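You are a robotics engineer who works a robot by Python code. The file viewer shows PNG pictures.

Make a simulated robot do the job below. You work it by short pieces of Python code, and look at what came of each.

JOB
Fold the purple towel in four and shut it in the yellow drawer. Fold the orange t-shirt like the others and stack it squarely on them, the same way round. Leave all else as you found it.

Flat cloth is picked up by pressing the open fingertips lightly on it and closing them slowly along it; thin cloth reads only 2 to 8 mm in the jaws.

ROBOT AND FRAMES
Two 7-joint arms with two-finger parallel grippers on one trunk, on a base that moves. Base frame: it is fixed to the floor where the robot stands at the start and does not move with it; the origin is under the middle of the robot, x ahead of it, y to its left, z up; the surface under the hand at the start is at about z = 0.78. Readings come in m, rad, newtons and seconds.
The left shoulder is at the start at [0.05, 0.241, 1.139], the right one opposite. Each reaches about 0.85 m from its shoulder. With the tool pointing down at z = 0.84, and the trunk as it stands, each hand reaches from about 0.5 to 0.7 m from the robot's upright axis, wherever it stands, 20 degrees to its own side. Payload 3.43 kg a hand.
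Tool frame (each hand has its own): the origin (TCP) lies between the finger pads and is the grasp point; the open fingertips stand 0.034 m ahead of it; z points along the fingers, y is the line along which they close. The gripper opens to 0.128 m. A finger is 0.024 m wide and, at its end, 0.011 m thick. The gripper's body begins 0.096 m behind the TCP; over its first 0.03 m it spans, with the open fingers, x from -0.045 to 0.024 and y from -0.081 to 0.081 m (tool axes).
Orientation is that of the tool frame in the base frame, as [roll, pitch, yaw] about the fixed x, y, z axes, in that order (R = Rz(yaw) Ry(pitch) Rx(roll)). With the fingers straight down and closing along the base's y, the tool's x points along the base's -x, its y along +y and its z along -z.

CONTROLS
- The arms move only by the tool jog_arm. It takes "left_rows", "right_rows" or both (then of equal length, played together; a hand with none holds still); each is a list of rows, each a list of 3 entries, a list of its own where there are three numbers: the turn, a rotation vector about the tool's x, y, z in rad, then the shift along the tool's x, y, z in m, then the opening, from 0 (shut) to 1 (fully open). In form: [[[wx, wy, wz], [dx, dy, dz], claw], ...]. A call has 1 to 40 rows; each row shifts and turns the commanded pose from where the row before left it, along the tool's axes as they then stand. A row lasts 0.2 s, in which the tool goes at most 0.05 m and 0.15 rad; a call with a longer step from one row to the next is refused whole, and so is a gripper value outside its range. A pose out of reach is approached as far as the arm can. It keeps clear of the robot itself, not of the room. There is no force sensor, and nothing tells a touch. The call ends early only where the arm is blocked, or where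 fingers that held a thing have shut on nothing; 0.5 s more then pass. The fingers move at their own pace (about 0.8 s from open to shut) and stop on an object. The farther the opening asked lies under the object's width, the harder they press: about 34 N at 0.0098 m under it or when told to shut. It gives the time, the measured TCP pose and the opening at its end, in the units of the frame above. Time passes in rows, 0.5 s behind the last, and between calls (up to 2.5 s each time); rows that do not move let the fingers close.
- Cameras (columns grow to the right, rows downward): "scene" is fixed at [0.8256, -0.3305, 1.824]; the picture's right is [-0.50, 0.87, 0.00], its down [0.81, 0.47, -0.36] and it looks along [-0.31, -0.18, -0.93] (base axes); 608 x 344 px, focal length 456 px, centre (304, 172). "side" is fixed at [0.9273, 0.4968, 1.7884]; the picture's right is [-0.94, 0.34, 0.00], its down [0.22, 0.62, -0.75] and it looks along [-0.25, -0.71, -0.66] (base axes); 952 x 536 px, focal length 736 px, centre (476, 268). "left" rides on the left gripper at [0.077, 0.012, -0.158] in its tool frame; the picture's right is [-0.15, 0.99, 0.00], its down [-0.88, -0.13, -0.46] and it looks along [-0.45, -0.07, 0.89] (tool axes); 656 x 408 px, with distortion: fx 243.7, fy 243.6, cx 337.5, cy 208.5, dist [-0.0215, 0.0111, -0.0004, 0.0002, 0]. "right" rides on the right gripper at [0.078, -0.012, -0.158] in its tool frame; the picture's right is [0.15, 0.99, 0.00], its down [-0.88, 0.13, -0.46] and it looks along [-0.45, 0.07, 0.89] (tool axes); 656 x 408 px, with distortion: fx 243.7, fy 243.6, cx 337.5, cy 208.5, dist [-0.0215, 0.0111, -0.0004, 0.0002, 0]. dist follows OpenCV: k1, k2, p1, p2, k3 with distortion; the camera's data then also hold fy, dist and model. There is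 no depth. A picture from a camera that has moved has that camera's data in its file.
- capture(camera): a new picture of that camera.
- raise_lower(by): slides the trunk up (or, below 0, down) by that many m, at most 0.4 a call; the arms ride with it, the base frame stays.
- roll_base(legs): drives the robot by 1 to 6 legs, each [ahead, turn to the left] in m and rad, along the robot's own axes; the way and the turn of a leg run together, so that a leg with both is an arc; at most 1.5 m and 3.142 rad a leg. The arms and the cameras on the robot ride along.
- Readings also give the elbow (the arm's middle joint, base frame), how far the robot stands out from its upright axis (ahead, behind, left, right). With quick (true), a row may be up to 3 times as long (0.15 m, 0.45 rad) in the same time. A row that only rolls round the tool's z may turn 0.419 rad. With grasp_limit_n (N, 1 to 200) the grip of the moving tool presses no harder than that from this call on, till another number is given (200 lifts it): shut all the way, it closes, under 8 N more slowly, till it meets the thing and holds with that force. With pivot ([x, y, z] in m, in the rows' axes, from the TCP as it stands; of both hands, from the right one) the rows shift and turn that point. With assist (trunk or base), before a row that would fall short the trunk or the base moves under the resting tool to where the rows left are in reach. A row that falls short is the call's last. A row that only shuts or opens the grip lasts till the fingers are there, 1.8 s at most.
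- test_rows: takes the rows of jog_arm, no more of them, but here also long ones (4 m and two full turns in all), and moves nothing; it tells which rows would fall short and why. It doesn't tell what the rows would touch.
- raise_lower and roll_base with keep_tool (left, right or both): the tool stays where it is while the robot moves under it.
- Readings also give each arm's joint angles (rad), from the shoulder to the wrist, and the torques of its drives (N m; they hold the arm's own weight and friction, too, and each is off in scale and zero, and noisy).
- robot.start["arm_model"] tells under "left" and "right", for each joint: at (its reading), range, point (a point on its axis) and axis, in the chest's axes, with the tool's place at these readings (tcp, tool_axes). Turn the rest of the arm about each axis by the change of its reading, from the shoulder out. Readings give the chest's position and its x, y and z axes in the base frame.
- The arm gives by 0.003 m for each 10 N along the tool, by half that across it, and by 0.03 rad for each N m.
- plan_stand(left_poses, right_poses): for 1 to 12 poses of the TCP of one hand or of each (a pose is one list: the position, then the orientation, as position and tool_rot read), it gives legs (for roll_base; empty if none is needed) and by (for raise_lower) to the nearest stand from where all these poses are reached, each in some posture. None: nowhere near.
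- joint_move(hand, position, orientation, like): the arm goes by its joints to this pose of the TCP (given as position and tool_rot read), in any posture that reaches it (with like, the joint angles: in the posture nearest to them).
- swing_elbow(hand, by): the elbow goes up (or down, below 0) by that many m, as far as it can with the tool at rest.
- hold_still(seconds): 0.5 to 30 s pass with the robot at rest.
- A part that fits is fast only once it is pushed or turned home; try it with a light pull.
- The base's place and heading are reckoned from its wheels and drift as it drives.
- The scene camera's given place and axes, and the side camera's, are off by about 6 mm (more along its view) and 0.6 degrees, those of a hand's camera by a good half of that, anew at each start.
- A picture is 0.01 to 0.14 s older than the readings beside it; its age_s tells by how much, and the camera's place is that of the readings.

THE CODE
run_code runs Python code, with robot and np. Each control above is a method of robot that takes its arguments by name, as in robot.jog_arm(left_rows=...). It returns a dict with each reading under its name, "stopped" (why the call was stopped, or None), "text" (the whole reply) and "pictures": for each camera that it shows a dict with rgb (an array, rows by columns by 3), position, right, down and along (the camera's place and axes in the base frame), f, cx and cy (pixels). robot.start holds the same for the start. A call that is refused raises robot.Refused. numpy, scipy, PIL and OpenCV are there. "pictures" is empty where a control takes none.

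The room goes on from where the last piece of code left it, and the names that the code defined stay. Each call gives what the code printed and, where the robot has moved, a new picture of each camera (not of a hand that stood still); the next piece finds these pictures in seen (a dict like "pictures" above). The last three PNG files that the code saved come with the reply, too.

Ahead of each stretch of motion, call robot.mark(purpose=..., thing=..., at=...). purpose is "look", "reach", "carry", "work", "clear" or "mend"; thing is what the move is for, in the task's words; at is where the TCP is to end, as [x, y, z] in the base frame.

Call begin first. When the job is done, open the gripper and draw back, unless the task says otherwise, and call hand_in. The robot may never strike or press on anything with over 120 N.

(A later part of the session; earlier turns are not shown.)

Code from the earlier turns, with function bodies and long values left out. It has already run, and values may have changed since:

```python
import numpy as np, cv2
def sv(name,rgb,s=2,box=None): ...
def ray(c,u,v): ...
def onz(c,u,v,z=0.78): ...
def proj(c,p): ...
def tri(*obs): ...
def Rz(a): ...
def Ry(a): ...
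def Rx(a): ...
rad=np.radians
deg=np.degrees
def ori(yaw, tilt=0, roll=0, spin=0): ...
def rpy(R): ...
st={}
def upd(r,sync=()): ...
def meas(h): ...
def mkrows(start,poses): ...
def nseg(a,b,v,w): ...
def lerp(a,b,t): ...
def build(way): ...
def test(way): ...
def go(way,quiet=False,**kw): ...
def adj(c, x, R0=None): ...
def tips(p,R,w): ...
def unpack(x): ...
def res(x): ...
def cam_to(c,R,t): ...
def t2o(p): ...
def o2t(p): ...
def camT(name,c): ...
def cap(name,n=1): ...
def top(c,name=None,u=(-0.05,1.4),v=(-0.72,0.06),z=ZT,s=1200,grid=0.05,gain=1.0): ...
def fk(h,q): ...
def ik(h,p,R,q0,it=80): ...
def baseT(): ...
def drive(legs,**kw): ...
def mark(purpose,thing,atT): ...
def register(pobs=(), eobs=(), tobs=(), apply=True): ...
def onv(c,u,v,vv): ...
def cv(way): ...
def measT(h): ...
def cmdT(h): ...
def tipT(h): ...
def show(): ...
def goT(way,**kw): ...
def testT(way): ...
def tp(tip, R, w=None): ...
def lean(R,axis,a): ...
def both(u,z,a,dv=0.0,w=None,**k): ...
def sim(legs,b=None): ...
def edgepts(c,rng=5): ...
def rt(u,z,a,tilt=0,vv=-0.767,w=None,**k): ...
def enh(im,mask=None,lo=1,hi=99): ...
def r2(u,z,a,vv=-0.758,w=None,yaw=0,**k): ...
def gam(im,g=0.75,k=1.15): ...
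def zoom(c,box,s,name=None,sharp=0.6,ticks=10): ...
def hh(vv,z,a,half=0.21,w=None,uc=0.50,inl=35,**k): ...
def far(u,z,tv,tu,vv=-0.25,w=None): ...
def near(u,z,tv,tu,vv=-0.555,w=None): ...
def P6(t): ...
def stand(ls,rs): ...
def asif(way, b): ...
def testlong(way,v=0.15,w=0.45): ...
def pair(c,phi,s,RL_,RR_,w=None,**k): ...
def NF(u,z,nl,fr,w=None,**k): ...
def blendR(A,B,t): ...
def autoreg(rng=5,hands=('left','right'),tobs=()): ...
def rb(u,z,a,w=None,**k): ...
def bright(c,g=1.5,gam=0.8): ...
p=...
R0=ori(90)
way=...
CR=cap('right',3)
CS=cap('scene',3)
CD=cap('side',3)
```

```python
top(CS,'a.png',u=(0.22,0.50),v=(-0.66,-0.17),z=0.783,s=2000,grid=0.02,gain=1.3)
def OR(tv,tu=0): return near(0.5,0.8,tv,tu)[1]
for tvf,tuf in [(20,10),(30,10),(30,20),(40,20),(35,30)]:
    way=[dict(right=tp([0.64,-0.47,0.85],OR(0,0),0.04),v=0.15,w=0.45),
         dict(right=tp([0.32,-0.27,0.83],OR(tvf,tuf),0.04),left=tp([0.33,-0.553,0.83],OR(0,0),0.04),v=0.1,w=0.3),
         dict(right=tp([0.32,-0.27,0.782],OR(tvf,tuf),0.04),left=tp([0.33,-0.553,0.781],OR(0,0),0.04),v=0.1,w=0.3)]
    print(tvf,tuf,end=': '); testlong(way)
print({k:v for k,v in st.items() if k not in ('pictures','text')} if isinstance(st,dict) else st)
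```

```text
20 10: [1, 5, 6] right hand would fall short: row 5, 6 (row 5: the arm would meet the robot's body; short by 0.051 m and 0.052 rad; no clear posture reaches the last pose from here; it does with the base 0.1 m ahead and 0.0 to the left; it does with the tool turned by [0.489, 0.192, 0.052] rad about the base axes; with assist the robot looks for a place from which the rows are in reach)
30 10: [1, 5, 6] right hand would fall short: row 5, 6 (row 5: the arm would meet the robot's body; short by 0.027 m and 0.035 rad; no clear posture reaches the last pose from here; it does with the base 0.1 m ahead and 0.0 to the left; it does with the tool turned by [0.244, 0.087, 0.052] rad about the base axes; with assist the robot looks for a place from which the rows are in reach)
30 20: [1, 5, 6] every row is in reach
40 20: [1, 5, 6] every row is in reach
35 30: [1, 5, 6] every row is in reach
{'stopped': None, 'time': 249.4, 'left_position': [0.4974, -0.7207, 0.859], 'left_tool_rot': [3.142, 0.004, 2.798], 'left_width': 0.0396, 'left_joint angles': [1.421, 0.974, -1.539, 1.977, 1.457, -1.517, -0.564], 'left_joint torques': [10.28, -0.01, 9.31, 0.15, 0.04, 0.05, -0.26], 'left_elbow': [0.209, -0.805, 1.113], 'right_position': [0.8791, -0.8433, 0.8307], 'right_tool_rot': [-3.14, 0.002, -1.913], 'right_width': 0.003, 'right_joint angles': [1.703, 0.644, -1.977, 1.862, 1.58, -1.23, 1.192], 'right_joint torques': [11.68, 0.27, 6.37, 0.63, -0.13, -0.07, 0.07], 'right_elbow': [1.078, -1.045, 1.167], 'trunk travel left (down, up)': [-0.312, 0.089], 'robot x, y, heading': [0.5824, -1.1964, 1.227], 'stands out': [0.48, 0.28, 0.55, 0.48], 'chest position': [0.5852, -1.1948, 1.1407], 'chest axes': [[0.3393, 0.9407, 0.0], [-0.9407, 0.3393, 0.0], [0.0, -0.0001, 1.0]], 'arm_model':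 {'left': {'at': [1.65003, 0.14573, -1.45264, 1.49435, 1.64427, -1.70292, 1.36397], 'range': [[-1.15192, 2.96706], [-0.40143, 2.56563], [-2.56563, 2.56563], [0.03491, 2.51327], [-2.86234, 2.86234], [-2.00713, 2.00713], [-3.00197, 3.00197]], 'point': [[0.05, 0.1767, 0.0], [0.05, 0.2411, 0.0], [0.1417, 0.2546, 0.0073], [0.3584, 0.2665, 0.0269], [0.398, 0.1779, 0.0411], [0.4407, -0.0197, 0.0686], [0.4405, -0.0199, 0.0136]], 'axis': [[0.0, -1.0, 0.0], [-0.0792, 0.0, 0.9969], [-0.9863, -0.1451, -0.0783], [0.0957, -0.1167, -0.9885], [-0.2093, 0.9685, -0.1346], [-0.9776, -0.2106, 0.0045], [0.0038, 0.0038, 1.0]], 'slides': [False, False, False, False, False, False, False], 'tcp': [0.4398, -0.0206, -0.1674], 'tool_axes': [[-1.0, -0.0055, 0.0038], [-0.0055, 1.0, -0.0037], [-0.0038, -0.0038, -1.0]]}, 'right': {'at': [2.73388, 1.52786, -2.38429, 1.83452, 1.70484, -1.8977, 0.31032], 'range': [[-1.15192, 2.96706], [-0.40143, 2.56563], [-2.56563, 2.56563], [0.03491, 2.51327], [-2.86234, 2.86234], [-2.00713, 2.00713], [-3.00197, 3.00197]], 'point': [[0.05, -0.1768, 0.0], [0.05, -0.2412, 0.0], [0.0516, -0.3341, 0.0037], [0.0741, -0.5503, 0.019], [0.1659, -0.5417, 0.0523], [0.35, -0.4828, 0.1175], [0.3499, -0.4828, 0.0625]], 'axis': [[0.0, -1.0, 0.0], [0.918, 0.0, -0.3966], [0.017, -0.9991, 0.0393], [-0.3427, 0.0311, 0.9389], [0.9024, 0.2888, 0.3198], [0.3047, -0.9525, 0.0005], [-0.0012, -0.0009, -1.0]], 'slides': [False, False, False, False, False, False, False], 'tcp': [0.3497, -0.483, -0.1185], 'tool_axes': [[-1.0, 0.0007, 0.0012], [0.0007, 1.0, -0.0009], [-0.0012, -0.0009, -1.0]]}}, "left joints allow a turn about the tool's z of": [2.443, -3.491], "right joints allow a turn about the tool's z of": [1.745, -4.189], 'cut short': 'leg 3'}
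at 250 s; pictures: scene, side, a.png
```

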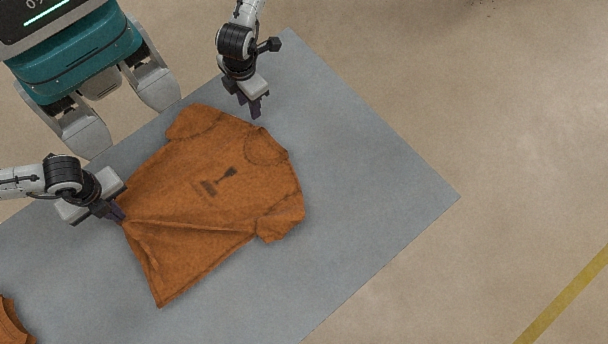

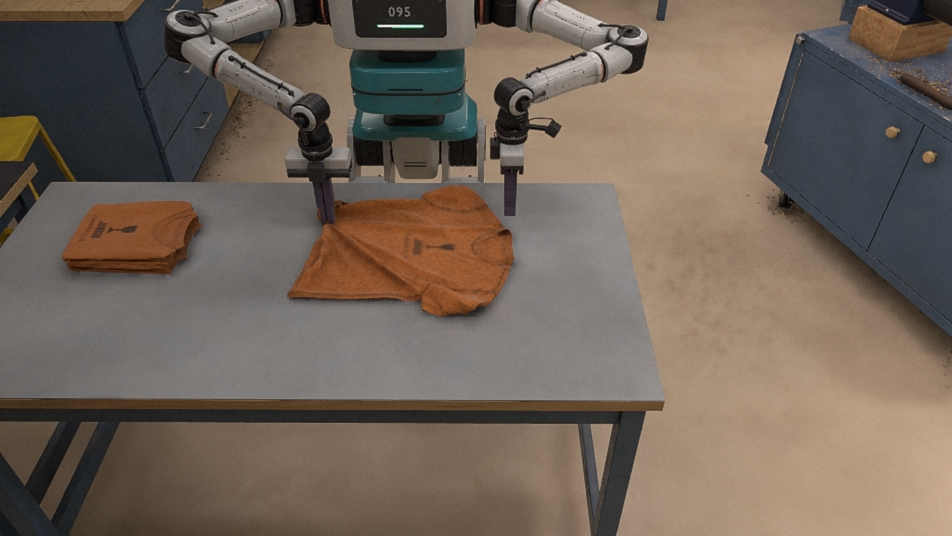

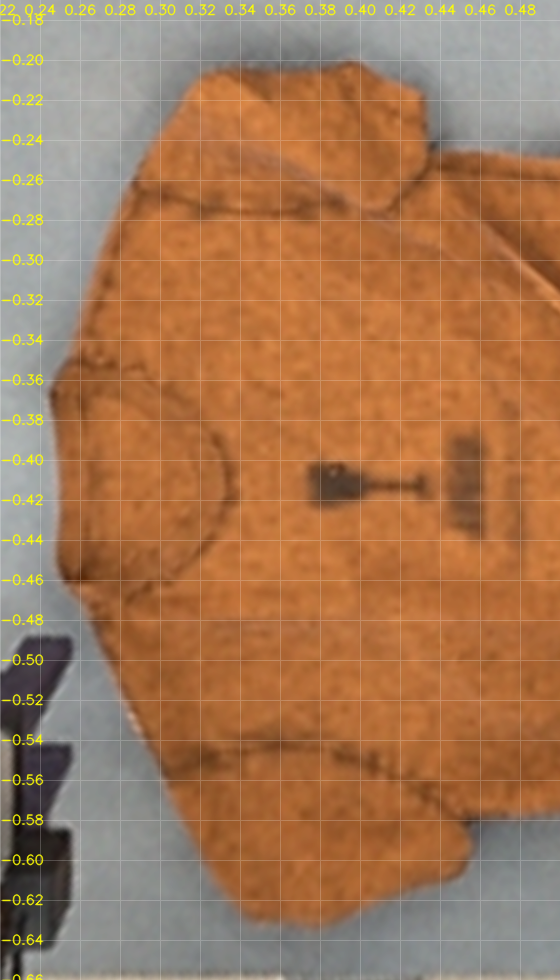

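```python
for yw,tl in [(95,40),(100,40),(105,35),(110,30),(110,40),(120,30)]:
    way=[dict(right=tp([0.64,-0.47,0.85],OR(0,0),0.04),v=0.15,w=0.45),
         dict(right=tp([0.315,-0.275,0.83],ori(yw,tl),0.04),left=tp([0.33,-0.553,0.83],ori(90),0.04),v=0.1,w=0.3),
         dict(right=tp([0.315,-0.275,0.782],ori(yw,tl),0.04),left=tp([0.33,-0.553,0.781],ori(90),0.04),v=0.1,w=0.3)]
    print(yw,tl,end=': '); testlong(way)
print(np.round(ori(110,30),2))
print(robot.start['text'][:1500] if 'text' in robot.start else '')
```

```text
95 40: [1, 5, 6] right hand would fall short: row 5, 6 (row 5: the arm would meet the robot's body; short by 0.041 m and 0.07 rad; no clear posture reaches the last pose from here; it does with the tool turned by [0.209, 0.087, 0.122] rad about the base axes; with assist the robot looks for a place from which the rows are in reach)
100 40: [1, 5, 6] right hand would fall short: row 5, 6 (row 5: the arm would meet the robot's body; short by 0.028 m and 0.052 rad; no clear posture reaches the last pose from here; it does with the base 0.1 m ahead and 0.0 to the left; it does with the tool turned by [0.209, 0.105, 0.122] rad about the base axes; with assist the robot looks for a place from which the rows are in reach)
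105 35: [1, 5, 6] right hand would fall short: row 5, 6 (row 5: the arm would meet the robot's body; short by 0.024 m and 0.052 rad; no clear posture reaches the last pose from here; it does with the base 0.1 m ahead and 0.0 to the left; it does with the tool turned by [0.192, 0.14, 0.105] rad about the base axes; with assist the robot looks for a place from which the rows are in reach)
110 30: [1, 5, 6] right hand would fall short: row 5, 6 (row 5: the arm would meet the robot's body; short by 0.029 m and 0.052 rad; no clear posture reaches the last pose from here; it does with the base 0.1 m ahead and 0.0 to the left; it does with the tool turned by [0.367, 0.332, 0.192] rad about the base axes; with assist the robot looks for a place from which the rows are in reach)
110 40: [1, 5, 6] right hand would fall short: row 6 (row 6: the arm would meet the robot's body; short by 0.005 m and 0.0 rad; the last pose is in reach with the trunk moved by -0.1 m; with assist the robot looks for a place from which the rows are in reach)
120 30: [1, 5, 6] right hand would fall short: row 5, 6 (row 5: the arm would meet the robot's body; short by 0.012 m and 0.017 rad; no clear posture reaches the last pose from here; it does with the base 0.1 m ahead and 0.0 to the left; it does with the tool turned by [0.262, 0.052, 0.0] rad about the base axes; with assist the robot looks for a place from which the rows are in reach)
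[[ 0.3  -0.94 -0.17]
 [-0.81 -0.34  0.47]
 [-0.5   0.   -0.87]]
time: 0.0
left_position: [0.4398, -0.0206, 0.9717]
left_tool_rot: [-3.138, -0.004, -3.136]
left_width: 0.128
left_joint angles: [1.649, 0.145, -1.452, 1.494, 1.644, -1.703, 1.365]
left_joint torques: [12.69, 0.22, 9.7, -0.63, 0.14, 0.12, -0.3]
left_elbow: [0.358, 0.266, 1.166]
right_position: [0.3497, -0.483, 1.0206]
right_tool_rot: [-3.14, -0.002, 3.142]
right_width: 0.128
right_joint angles: [2.733, 1.527, -2.384, 1.834, 1.705, -1.897, 0.311]
right_joint torques: [5.49, -9.43, 6.65, 0.31, -0.12, 0.08, 0.06]
right_elbow: [0.074, -0.55, 1.158]
trunk travel left (down, up): [-0.31, 0.091]
robot x, y, heading: [0.0013, -0.0012, -0.0]
stands out: [0.48, 0.28, 0.32, 0.61]
chest position: [-0.0, -0.0, 1.1392]
chest axes: [[1.0, 0.0, 0.0], [0.0, 1.0, 0.0], [0.0, 0.0, 1.0]]
at 250 s; pictures: scene, side
```

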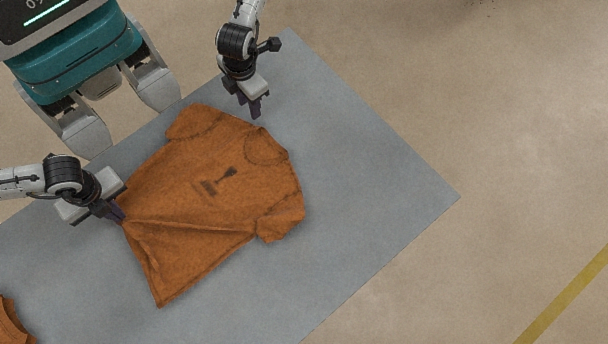

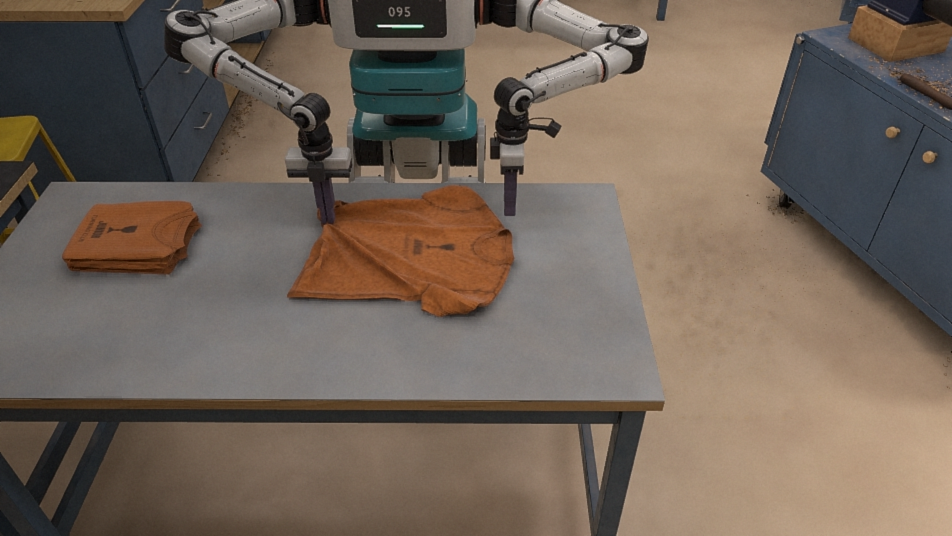

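```python
b0=baseT()
def SH(u,z,nl,fr,vc=-0.40,sp=0.28,w=None,**k):
    d=dict(left=tp([u,vc-sp/2,z],OR(*nl),w),right=tp([u,vc+sp/2,z],OR(*fr),w)); d.update(k); return d
for hd in (103,107,111):
    way=[dict(right=tp([0.315,-0.275,0.83],ori(100,32),0.04),left=tp([0.33,-0.553,0.83],ori(90),0.04),v=0.15,w=0.45),
         dict(right=tp([0.315,-0.275,0.782],ori(100,32),0.04),left=tp([0.33,-0.553,0.781],ori(90),0.04),v=0.1,w=0.3)]
    print(hd,end=': '); asif(way,(b0[0],b0[1],hd))
for fr in [(50,30),(50,45),(65,45),(40,55)]:
  for nl in [(20,0),(40,20)]:
    way=[dict(right=tp([0.6,-0.40,0.9],OR(10,0)),v=0.15,w=0.45),SH(0.32,1.05,(15,0),(40,30),v=0.15,w_=0),SH(0.20,1.23,nl,fr,v=0.15)]
    print(fr,nl,end=': '); testlong(way)
```

```text
103: 107: 111: (50, 30) (20, 0): [1, 5, 7] right hand would fall short: row 6, 7 (row 6: the arm would meet the robot's body; short by 0.026 m and 0.017 rad; no clear posture reaches the last pose from here; with assist the robot looks for a place from which the rows are in reach)
(50, 30) (40, 20): [1, 5, 7] right hand would fall short: row 6, 7 (row 6: the arm would meet the robot's body; short by 0.026 m and 0.017 rad; no clear posture reaches the last pose from here; with assist the robot looks for a place from which the rows are in reach)
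(50, 45) (20, 0): [1, 5, 7] right hand would fall short: row 7 (row 7: the arm would meet the robot's body; short by 0.096 m and 0.14 rad; no clear posture reaches the last pose from here; it does with the tool turned by [0.384, 0.227, 0.279] rad about the base axes; with assist the robot looks for a place from which the rows are in reach)
(50, 45) (40, 20): [1, 5, 7] right hand would fall short: row 7 (row 7: the arm would meet the robot's body; short by 0.096 m and 0.14 rad; no clear posture reaches the last pose from here; it does with the tool turned by [0.384, 0.227, 0.279] rad about the base axes; with assist the robot looks for a place from which the rows are in reach)
(65, 45) (20, 0): [1, 5, 7] right hand would fall short: row 7 (row 7: the arm would meet the robot's body; short by 0.107 m and 0.262 rad; no clear posture reaches the last pose from here; it does with the tool turned by [0.384, 0.105, 0.332] rad about the base axes; with assist the robot looks for a place from which the rows are in reach)
(65, 45) (40, 20): [1, 5, 7] right hand would fall short: row 7 (row 7: the arm would meet the robot's body; short by 0.107 m and 0.262 rad; no clear posture reaches the last pose from here; it does with the tool turned by [0.384, 0.105, 0.332] rad about the base axes; with assist the robot looks for a place from which the rows are in reach)
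(40, 55) (20, 0): [1, 5, 7] right hand would fall short: row 7 (row 7: the arm would meet the robot's body; short by 0.056 m and 0.122 rad; no clear posture reaches the last pose from here; it does with the base 0.1 m ahead and 0.0 to the left; it does with the tool turned by [0.244, 0.07, -0.087] rad about the base axes; with assist the robot looks for a place from which the rows are in reach)
(40, 55) (40, 20): [1, 5, 7] right hand would fall short: row 7 (row 7: the arm would meet the robot's body; short by 0.056 m and 0.122 rad; no clear posture reaches the last pose from here; it does with the base 0.1 m ahead and 0.0 to the left; it does with the tool turned by [0.244, 0.07, -0.087] rad about the base axes; with assist the robot looks for a place from which the rows are in reach)
at 250 s; pictures: scene, side
```

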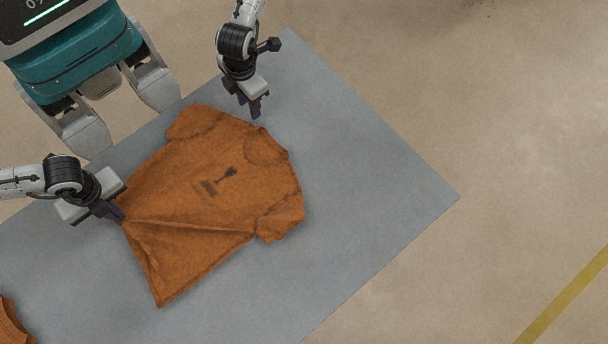

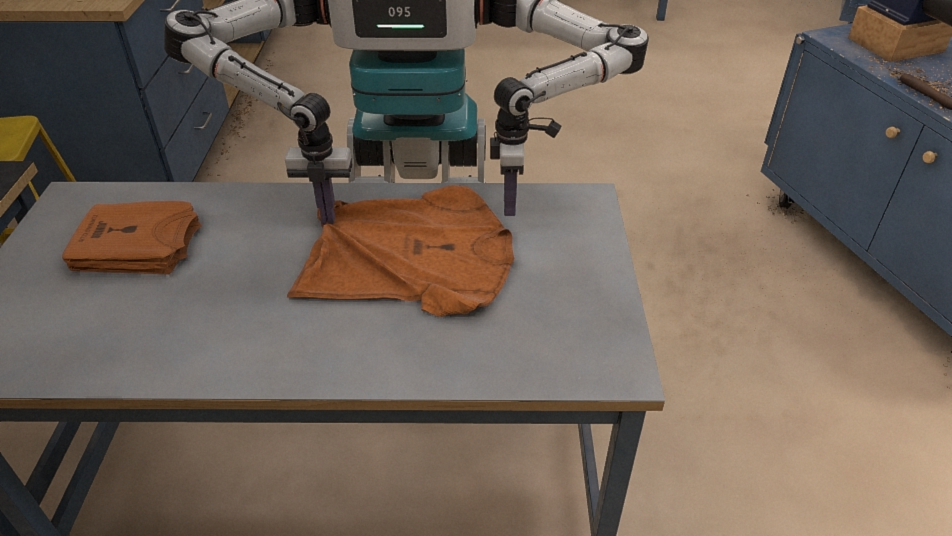

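```python
def tl(way,hd,label='',b=None):
    bb=b or (b0[0],b0[1])
    w2=asif(way,(bb[0],bb[1],hd))
    for d in w2: d['v']=0.15; d['w']=0.45
    print(label,hd,end=': '); testlong(w2)
pick=[dict(right=tp([0.315,-0.275,0.83],ori(100,32),0.04),left=tp([0.33,-0.553,0.83],ori(90),0.04)),
      dict(right=tp([0.315,-0.275,0.782],ori(100,32),0.04),left=tp([0.33,-0.553,0.781],ori(90),0.04))]
for hd in (105,110):
    tl(pick+[SH(0.33,1.0,(10,0),(40,15)),SH(0.25,1.23,(25,10),(55,25)),SH(0.45,1.05,(15,0),(42,20))],hd,'A')
for hd in (85,82):
    tl([SH(0.55,0.95,(10,0),(35,15)),SH(0.45,1.05,(15,0),(42,20)),SH(0.60,0.90,(5,0),(35,10)),SH(0.71,0.79,(0,0),(30,0))],hd,'B')
```

```text
A 105: [3, 4, 6, 8, 10] every row is in reach
A 110: [3, 4, 6, 8, 10] every row is in reach
B 85: [4, 5, 7, 9] left hand would fall short: row 9 (row 9: the arm would meet the robot's body; short by 0.018 m and 0.017 rad; no clear posture reaches the last pose from here; it does with the tool turned by [-0.14, -0.506, 0.0] rad about the base axes; with assist the robot looks for a place from which the rows are in reach)
B 82: [4, 5, 7, 9] every row is in reach
at 250 s; pictures: scene, side
```

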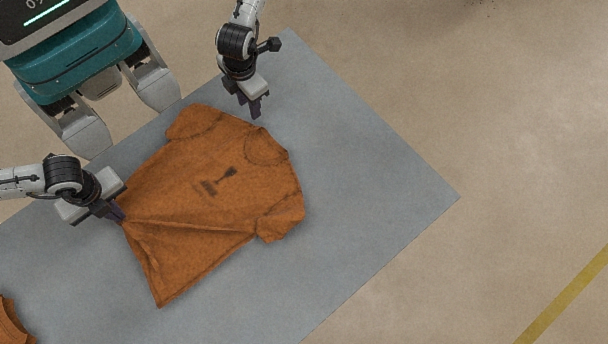

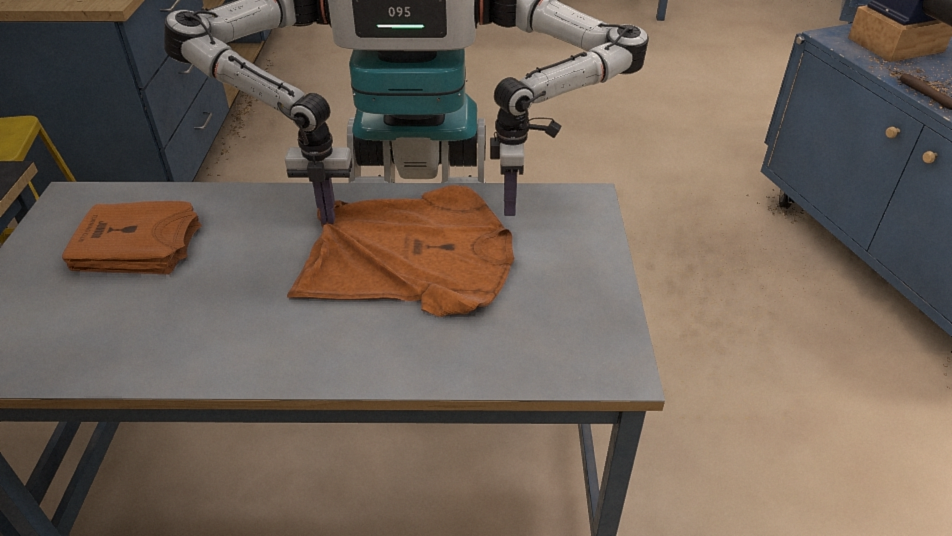

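```python
mark('clear','orange t-shirt',[0.64,-0.47,0.894])
goT([dict(right=(None,None,0.035/0.128),n=3),
     dict(right=tp([0.652,-0.482,0.825],ori(90),0.04),v=0.03),
     dict(right=tp([0.62,-0.45,0.87],ori(88,8),0.04),left=tp([0.30,-0.50,0.86],ori(25),0.04),v=0.045,w=0.15)],quiet=True)
mark('reach','orange t-shirt',[0.315,-0.275,0.85])
drive([[0,rad(16)]])
print(baseT(), deg(baseT()[2]))
way=[dict(right=tp([0.315,-0.285,0.83],ori(100,32),0.04),left=tp([0.33,-0.553,0.83],ori(90),0.04),v=0.048,w=0.148)]
if testT(way): goT(way)
CS=cap('scene',3); CD=cap('side',3); CL=cap('left',3); CR=cap('right',3)
top(CS,'a.png',u=(0.15,0.85),v=(-0.70,-0.10),z=0.783,s=1400,grid=0.05)
top(bright(CL,1.2),'b.png',u=(0.20,0.50),v=(-0.68,-0.40),z=0.783,s=3000,grid=0.02)
top(bright(CR,1.3),'c.png',u=(0.20,0.50),v=(-0.42,-0.14),z=0.783,s=3000,grid=0.02)
```

```text
base in T [ 0.4948 -0.9084] 105.33 t 258.6
(np.float64(0.49480213243495835), np.float64(-0.9084390913305334), np.float64(1.8383015990935343)) 105.3269231002098
6 rows; every row is in reach
left tip [ 0.3301 -0.5525  0.8303] err [-0.   0.5  0.3] rot 0.005 w 0.0396 q [ 1.42  0.46 -1.53  1.9   1.43 -1.59  1.18] elb [ 0.06 -0.69  1.1 ]
right tip [ 0.3146 -0.2857  0.83  ] err [-0.5 -0.5  0.1] rot 0.007 w 0.04 q [ 1.64 -0.01 -1.97  1.12  1.23 -1.08  1.41] elb [ 0.61 -0.51  1.15]
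t 260.4 chest z 1.1404
at 260 s; pictures: scene, right, left, side, a.png, b.png, c.png
```

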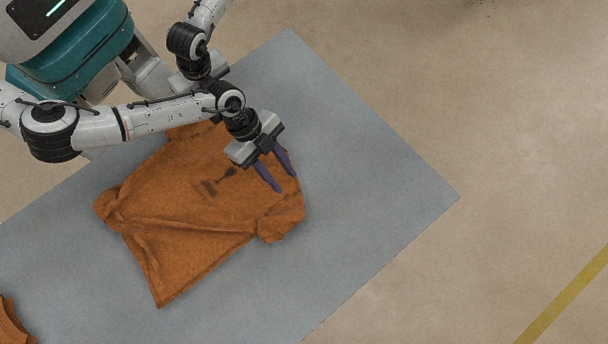

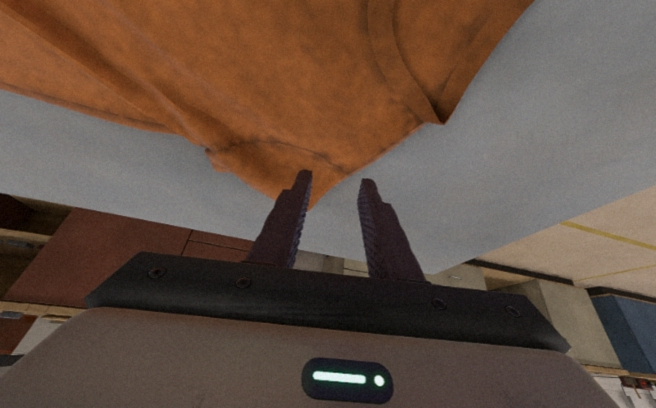

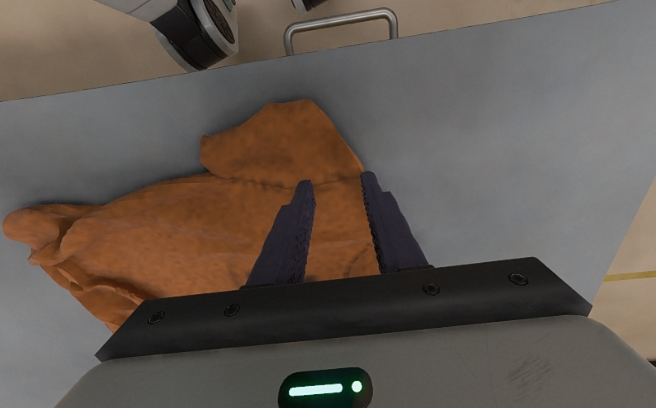

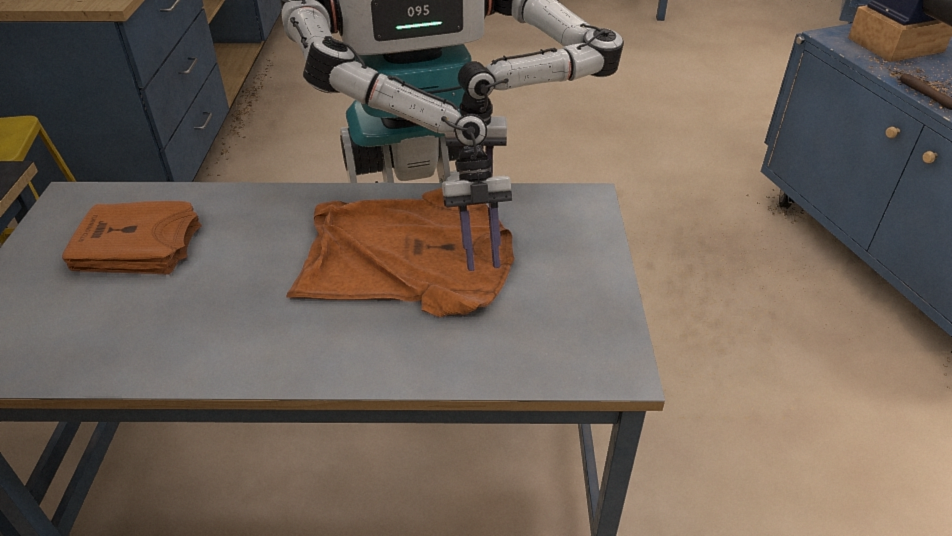

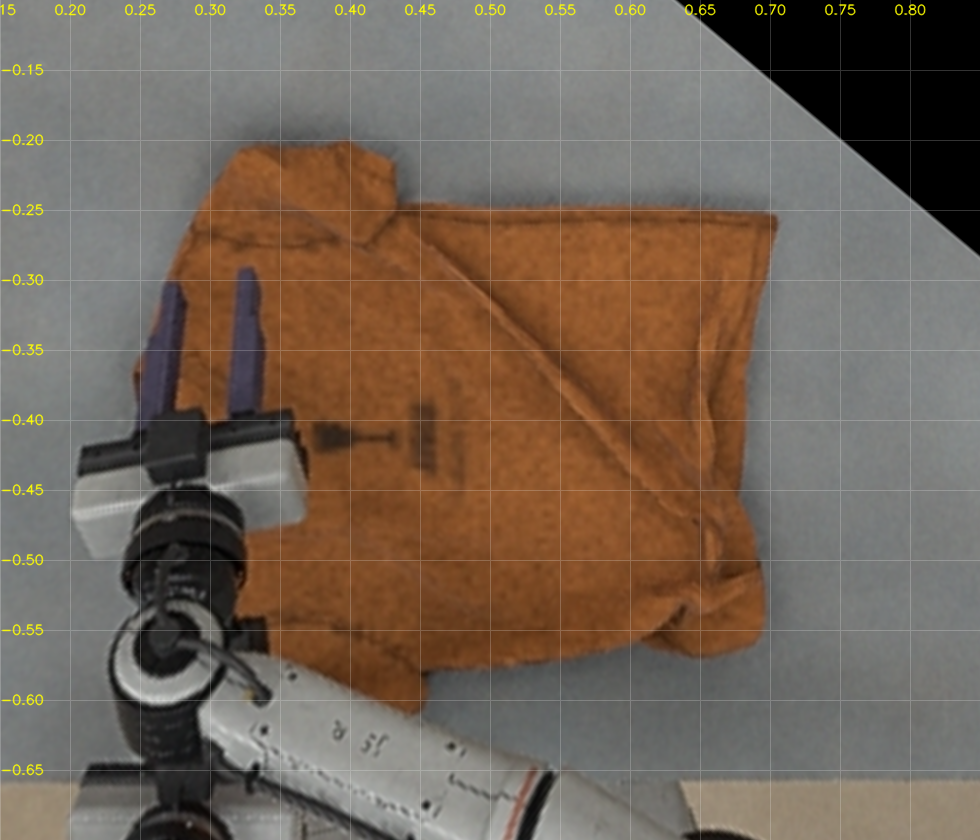

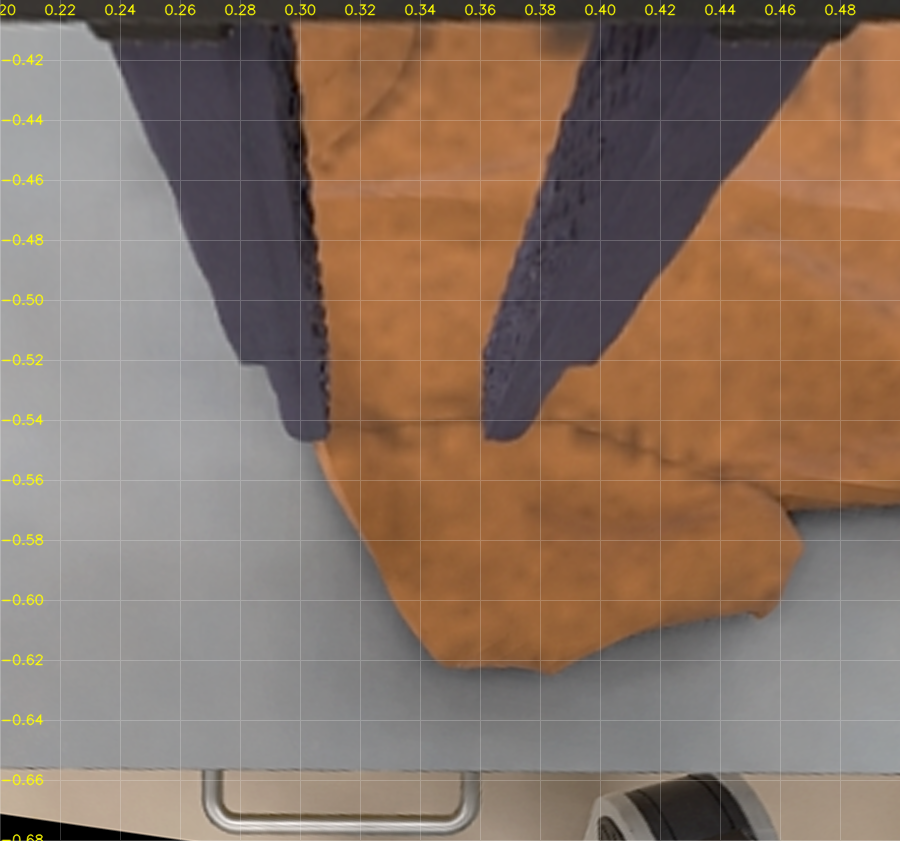

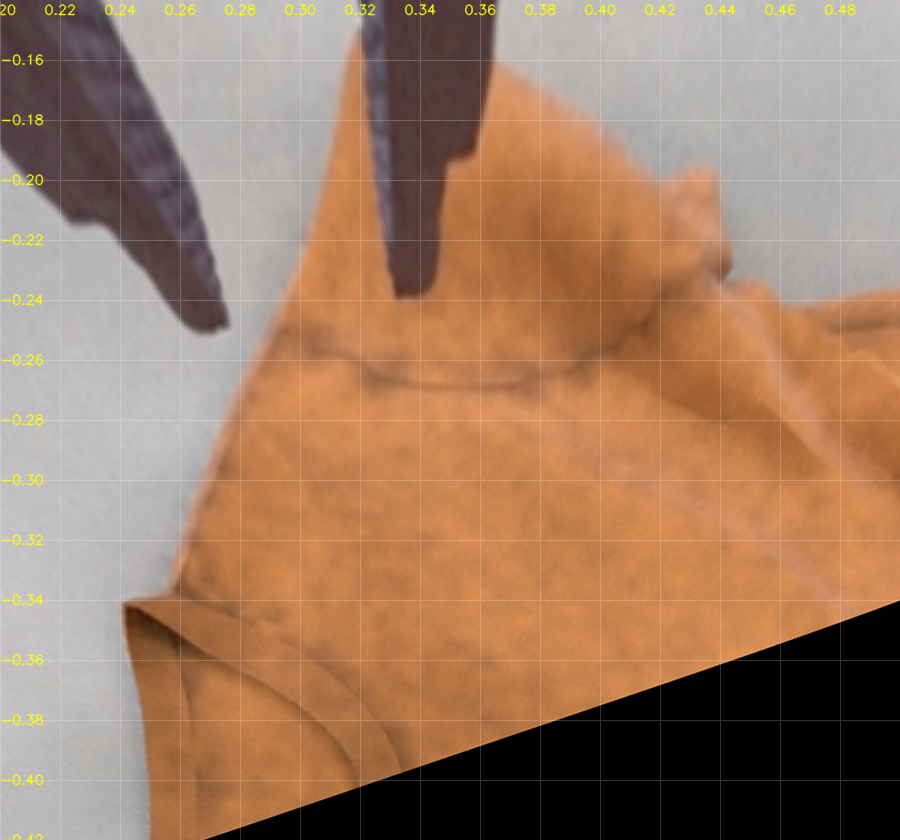

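```python
for yw,tlt in [(92,20),(95,24),(98,28),(100,32)]:
    RRp=ori(yw,tlt); zt=0.7805+0.012*np.sin(rad(tlt))
    way=[dict(right=tp([0.314,-0.262,zt+0.014],RRp,0.04),left=tp([0.334,-0.545,0.795],ori(95),0.04),v=0.02),
         dict(right=tp([0.314,-0.262,zt],RRp,0.04),left=tp([0.334,-0.545,0.7805],ori(95),0.04),v=0.008)]
    if testT(way): break
print(yw,tlt,zt)
mark('reach','orange t-shirt',[0.314,-0.275,0.815])
goT(way)
```

```text
5 rows; every row is in reach
92 20 0.784604241719908
left tip [ 0.3342 -0.5451  0.7825] err [ 0.3 -0.3  2. ] rot 0.006 w 0.0396 q [ 1.35  0.42 -1.6   1.83  1.34 -1.51  1.24] elb [ 0.07 -0.68  1.08]
right tip [ 0.3142 -0.2626  0.7864] err [ 0.2 -0.7  1.7] rot 0.003 w 0.04 q [ 1.44 -0.26 -1.85  0.4   1.46 -1.15  0.99] elb [ 0.54 -0.55  1.1 ]
t 261.7 chest z 1.1407
at 262 s; pictures: scene, right, left, side
```

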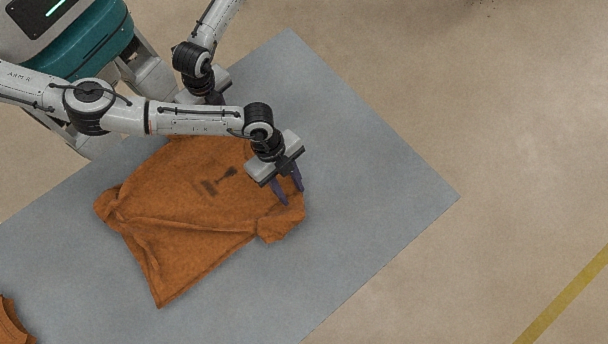

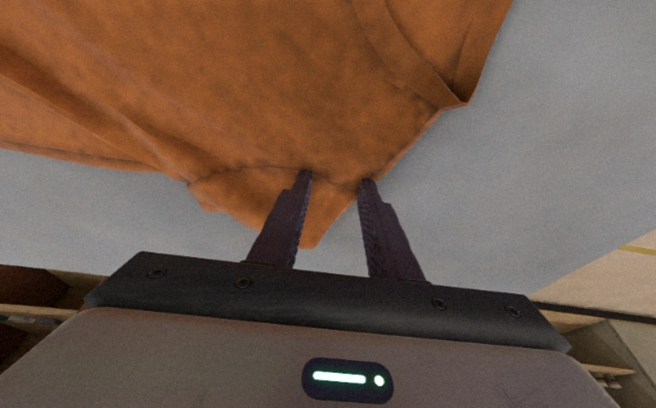

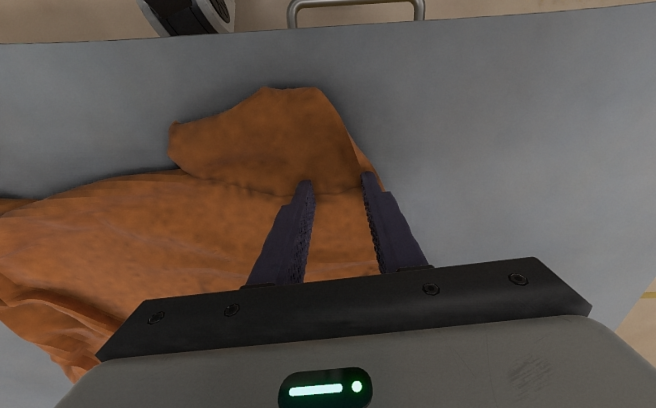

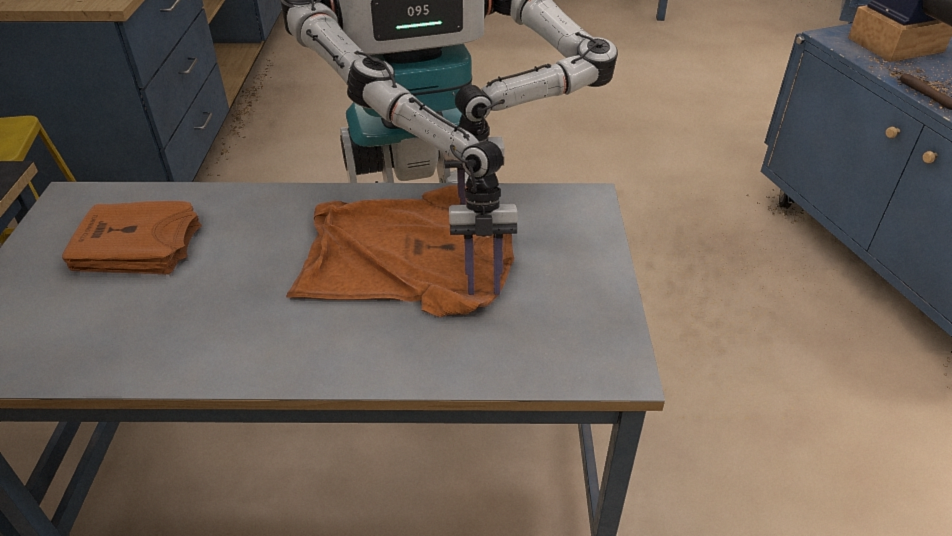

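```python
goT([dict(left=(None,None,0),right=(None,None,0),n=4),dict(left=(None,None,0),right=(None,None,0),n=1)])
```

```text
left tip [ 0.3346 -0.5447  0.7826] err [0.6 0.1 2.1] rot 0.005 w 0.0041 q [ 1.35  0.42 -1.6   1.83  1.34 -1.51  1.24] elb [ 0.07 -0.68  1.07]
right tip [ 0.3133 -0.2623  0.7864] err [-0.7 -0.4  1.7] rot 0.007 w 0.0037 q [ 1.44 -0.28 -1.85  0.37  1.46 -1.16  0.97] elb [ 0.54 -0.55  1.1 ]
t 268.6 chest z 1.1405
at 269 s; pictures: scene, right, left, side
```

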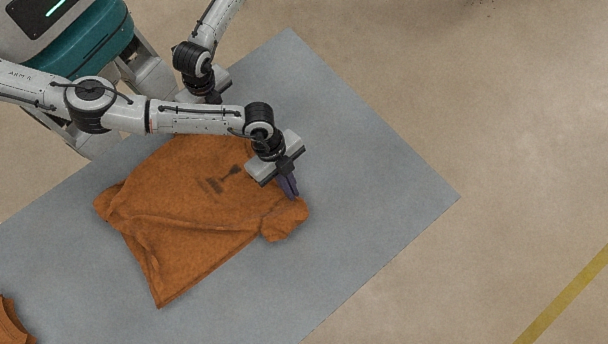

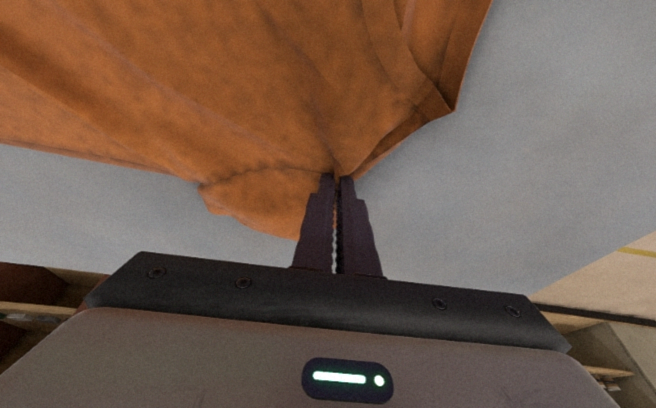

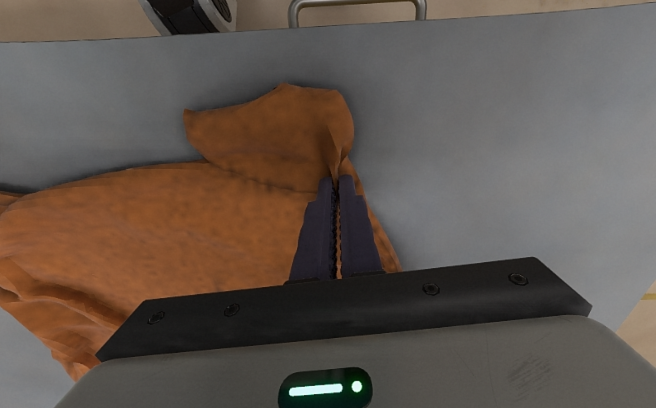

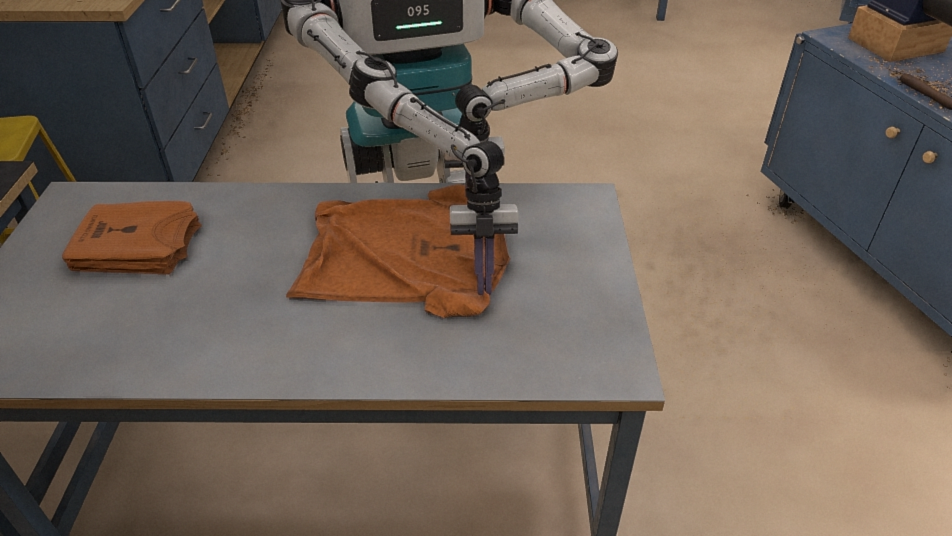

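```python
VCs,SPs=-0.400,0.284
def SH(u,z,nl,fr,vc=VCs,sp=SPs,w=None,**k):
    d=dict(left=tp([u,vc-sp/2,z],OR(*nl),w),right=tp([u,vc+sp/2,z],OR(*fr),w)); d.update(k); return d
way=[SH(0.335,0.83,(0,0),(22,3),vc=-0.403,v=0.025),
     SH(0.345,1.00,(8,0),(30,10),v=0.04),
     SH(0.30,1.16,(15,0),(40,18),v=0.04),
     SH(0.25,1.235,(18,0),(45,22),v=0.03)]
if testT(way):
    mark('work','orange t-shirt',[0.25,-0.40,1.26])
    goT(way)
    CD=cap('side',3); CS=cap('scene',3)
    zoom(CD,(400,0,680,330),3,'a.png',ticks=20)
```

```text
16 rows; every row is in reach
left tip [ 0.2496 -0.5423  1.2349] err [-0.5 -0.2 -0. ] rot 0.005 w 0.0041 q [ 2.41  0.58 -1.52  1.55  2.08 -1.84  0.81] elb [ 0.05 -0.8   1.34]
right tip [ 0.2498 -0.2588  1.2344] err [-0.2 -0.8 -0.6] rot 0.002 w 0.0033 q [ 2.14 -0.2  -1.65  0.63  1.47 -1.29  1.3 ] elb [ 0.57 -0.58  1.3 ]
t 272.3 chest z 1.1413
at 276 s; pictures: scene, right, left, side, a.png
```

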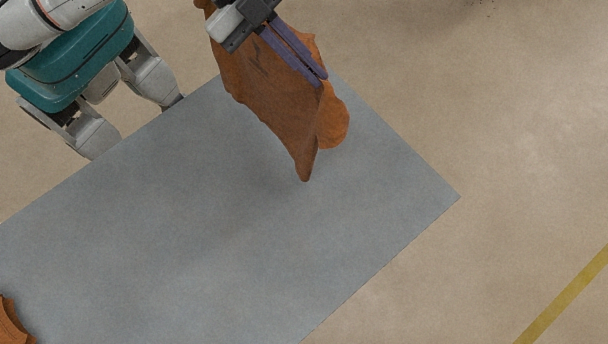

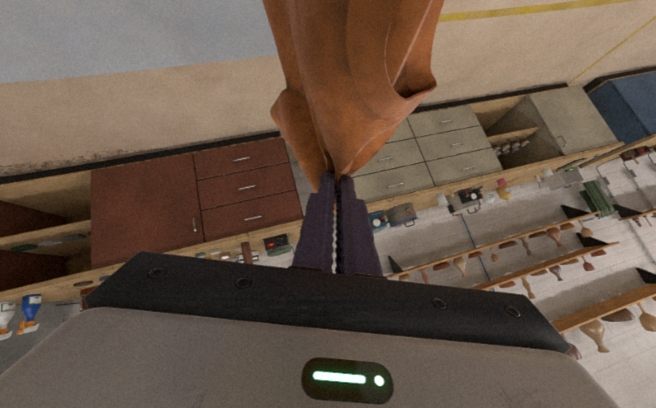

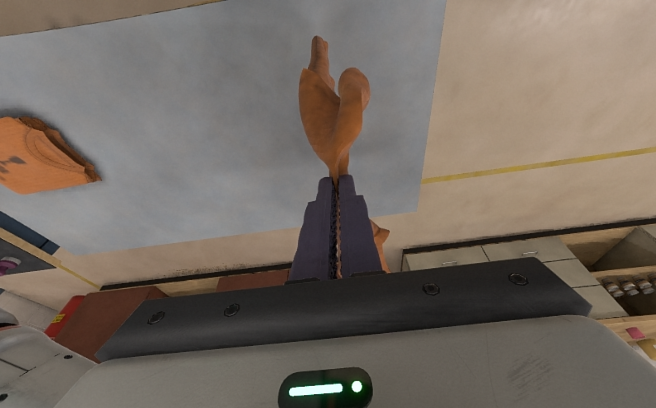

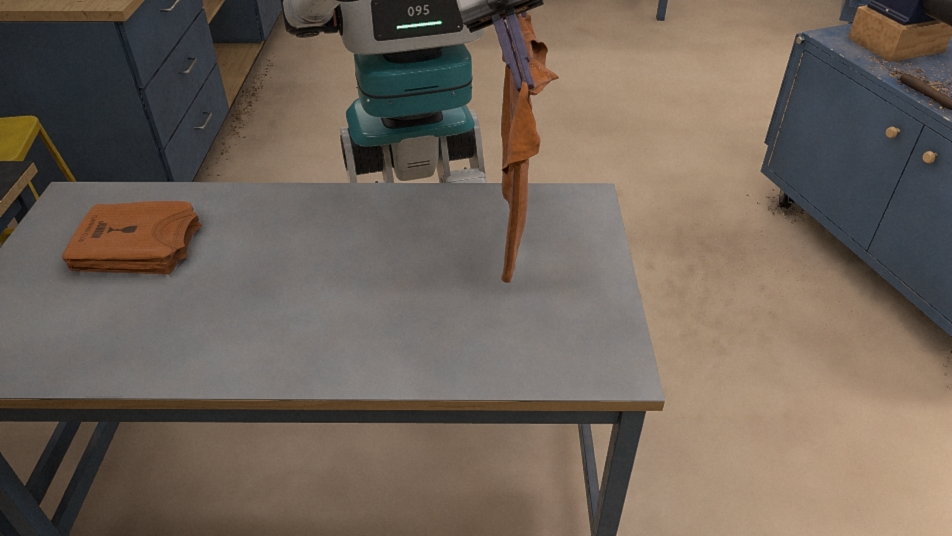

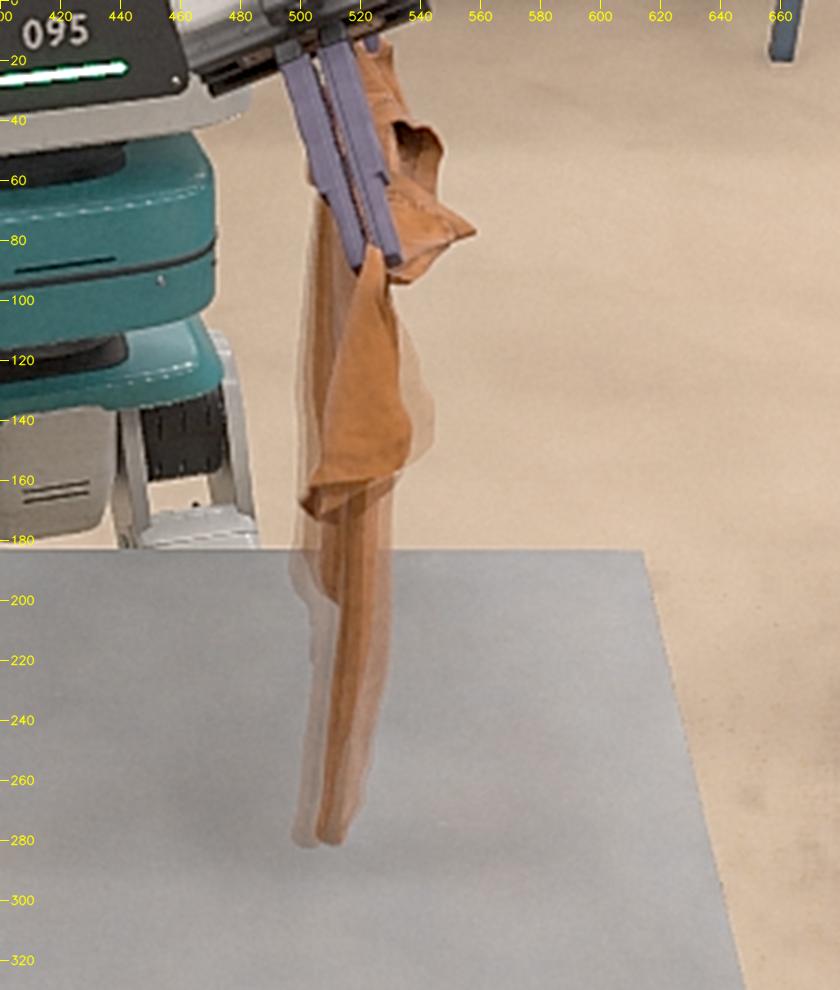

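```python
CD=cap('side',1); CS=cap('scene',1); CL=cap('left',1)
zoom(bright(CS,1.3),(180,0,370,200),5,'a.png')
zoom(CD,(470,150,560,300),6,'b.png')
zoom(bright(CL,1.3),(270,20,400,200),5,'c.png')
print(tri((CS,305,181),(CD,507,282)))
print(tri((CS,228,93),(CL,318,37)))
```

```text
(array([ 0.2677, -0.2688,  0.8124]), [0.0015572931334060563, 0.0015572931334060839])
(array([ 0.2639, -0.5797,  0.8107]), [0.0014297394355612864, 0.0014297394355611607])
at 276 s; pictures: a.png, b.png, c.png
```

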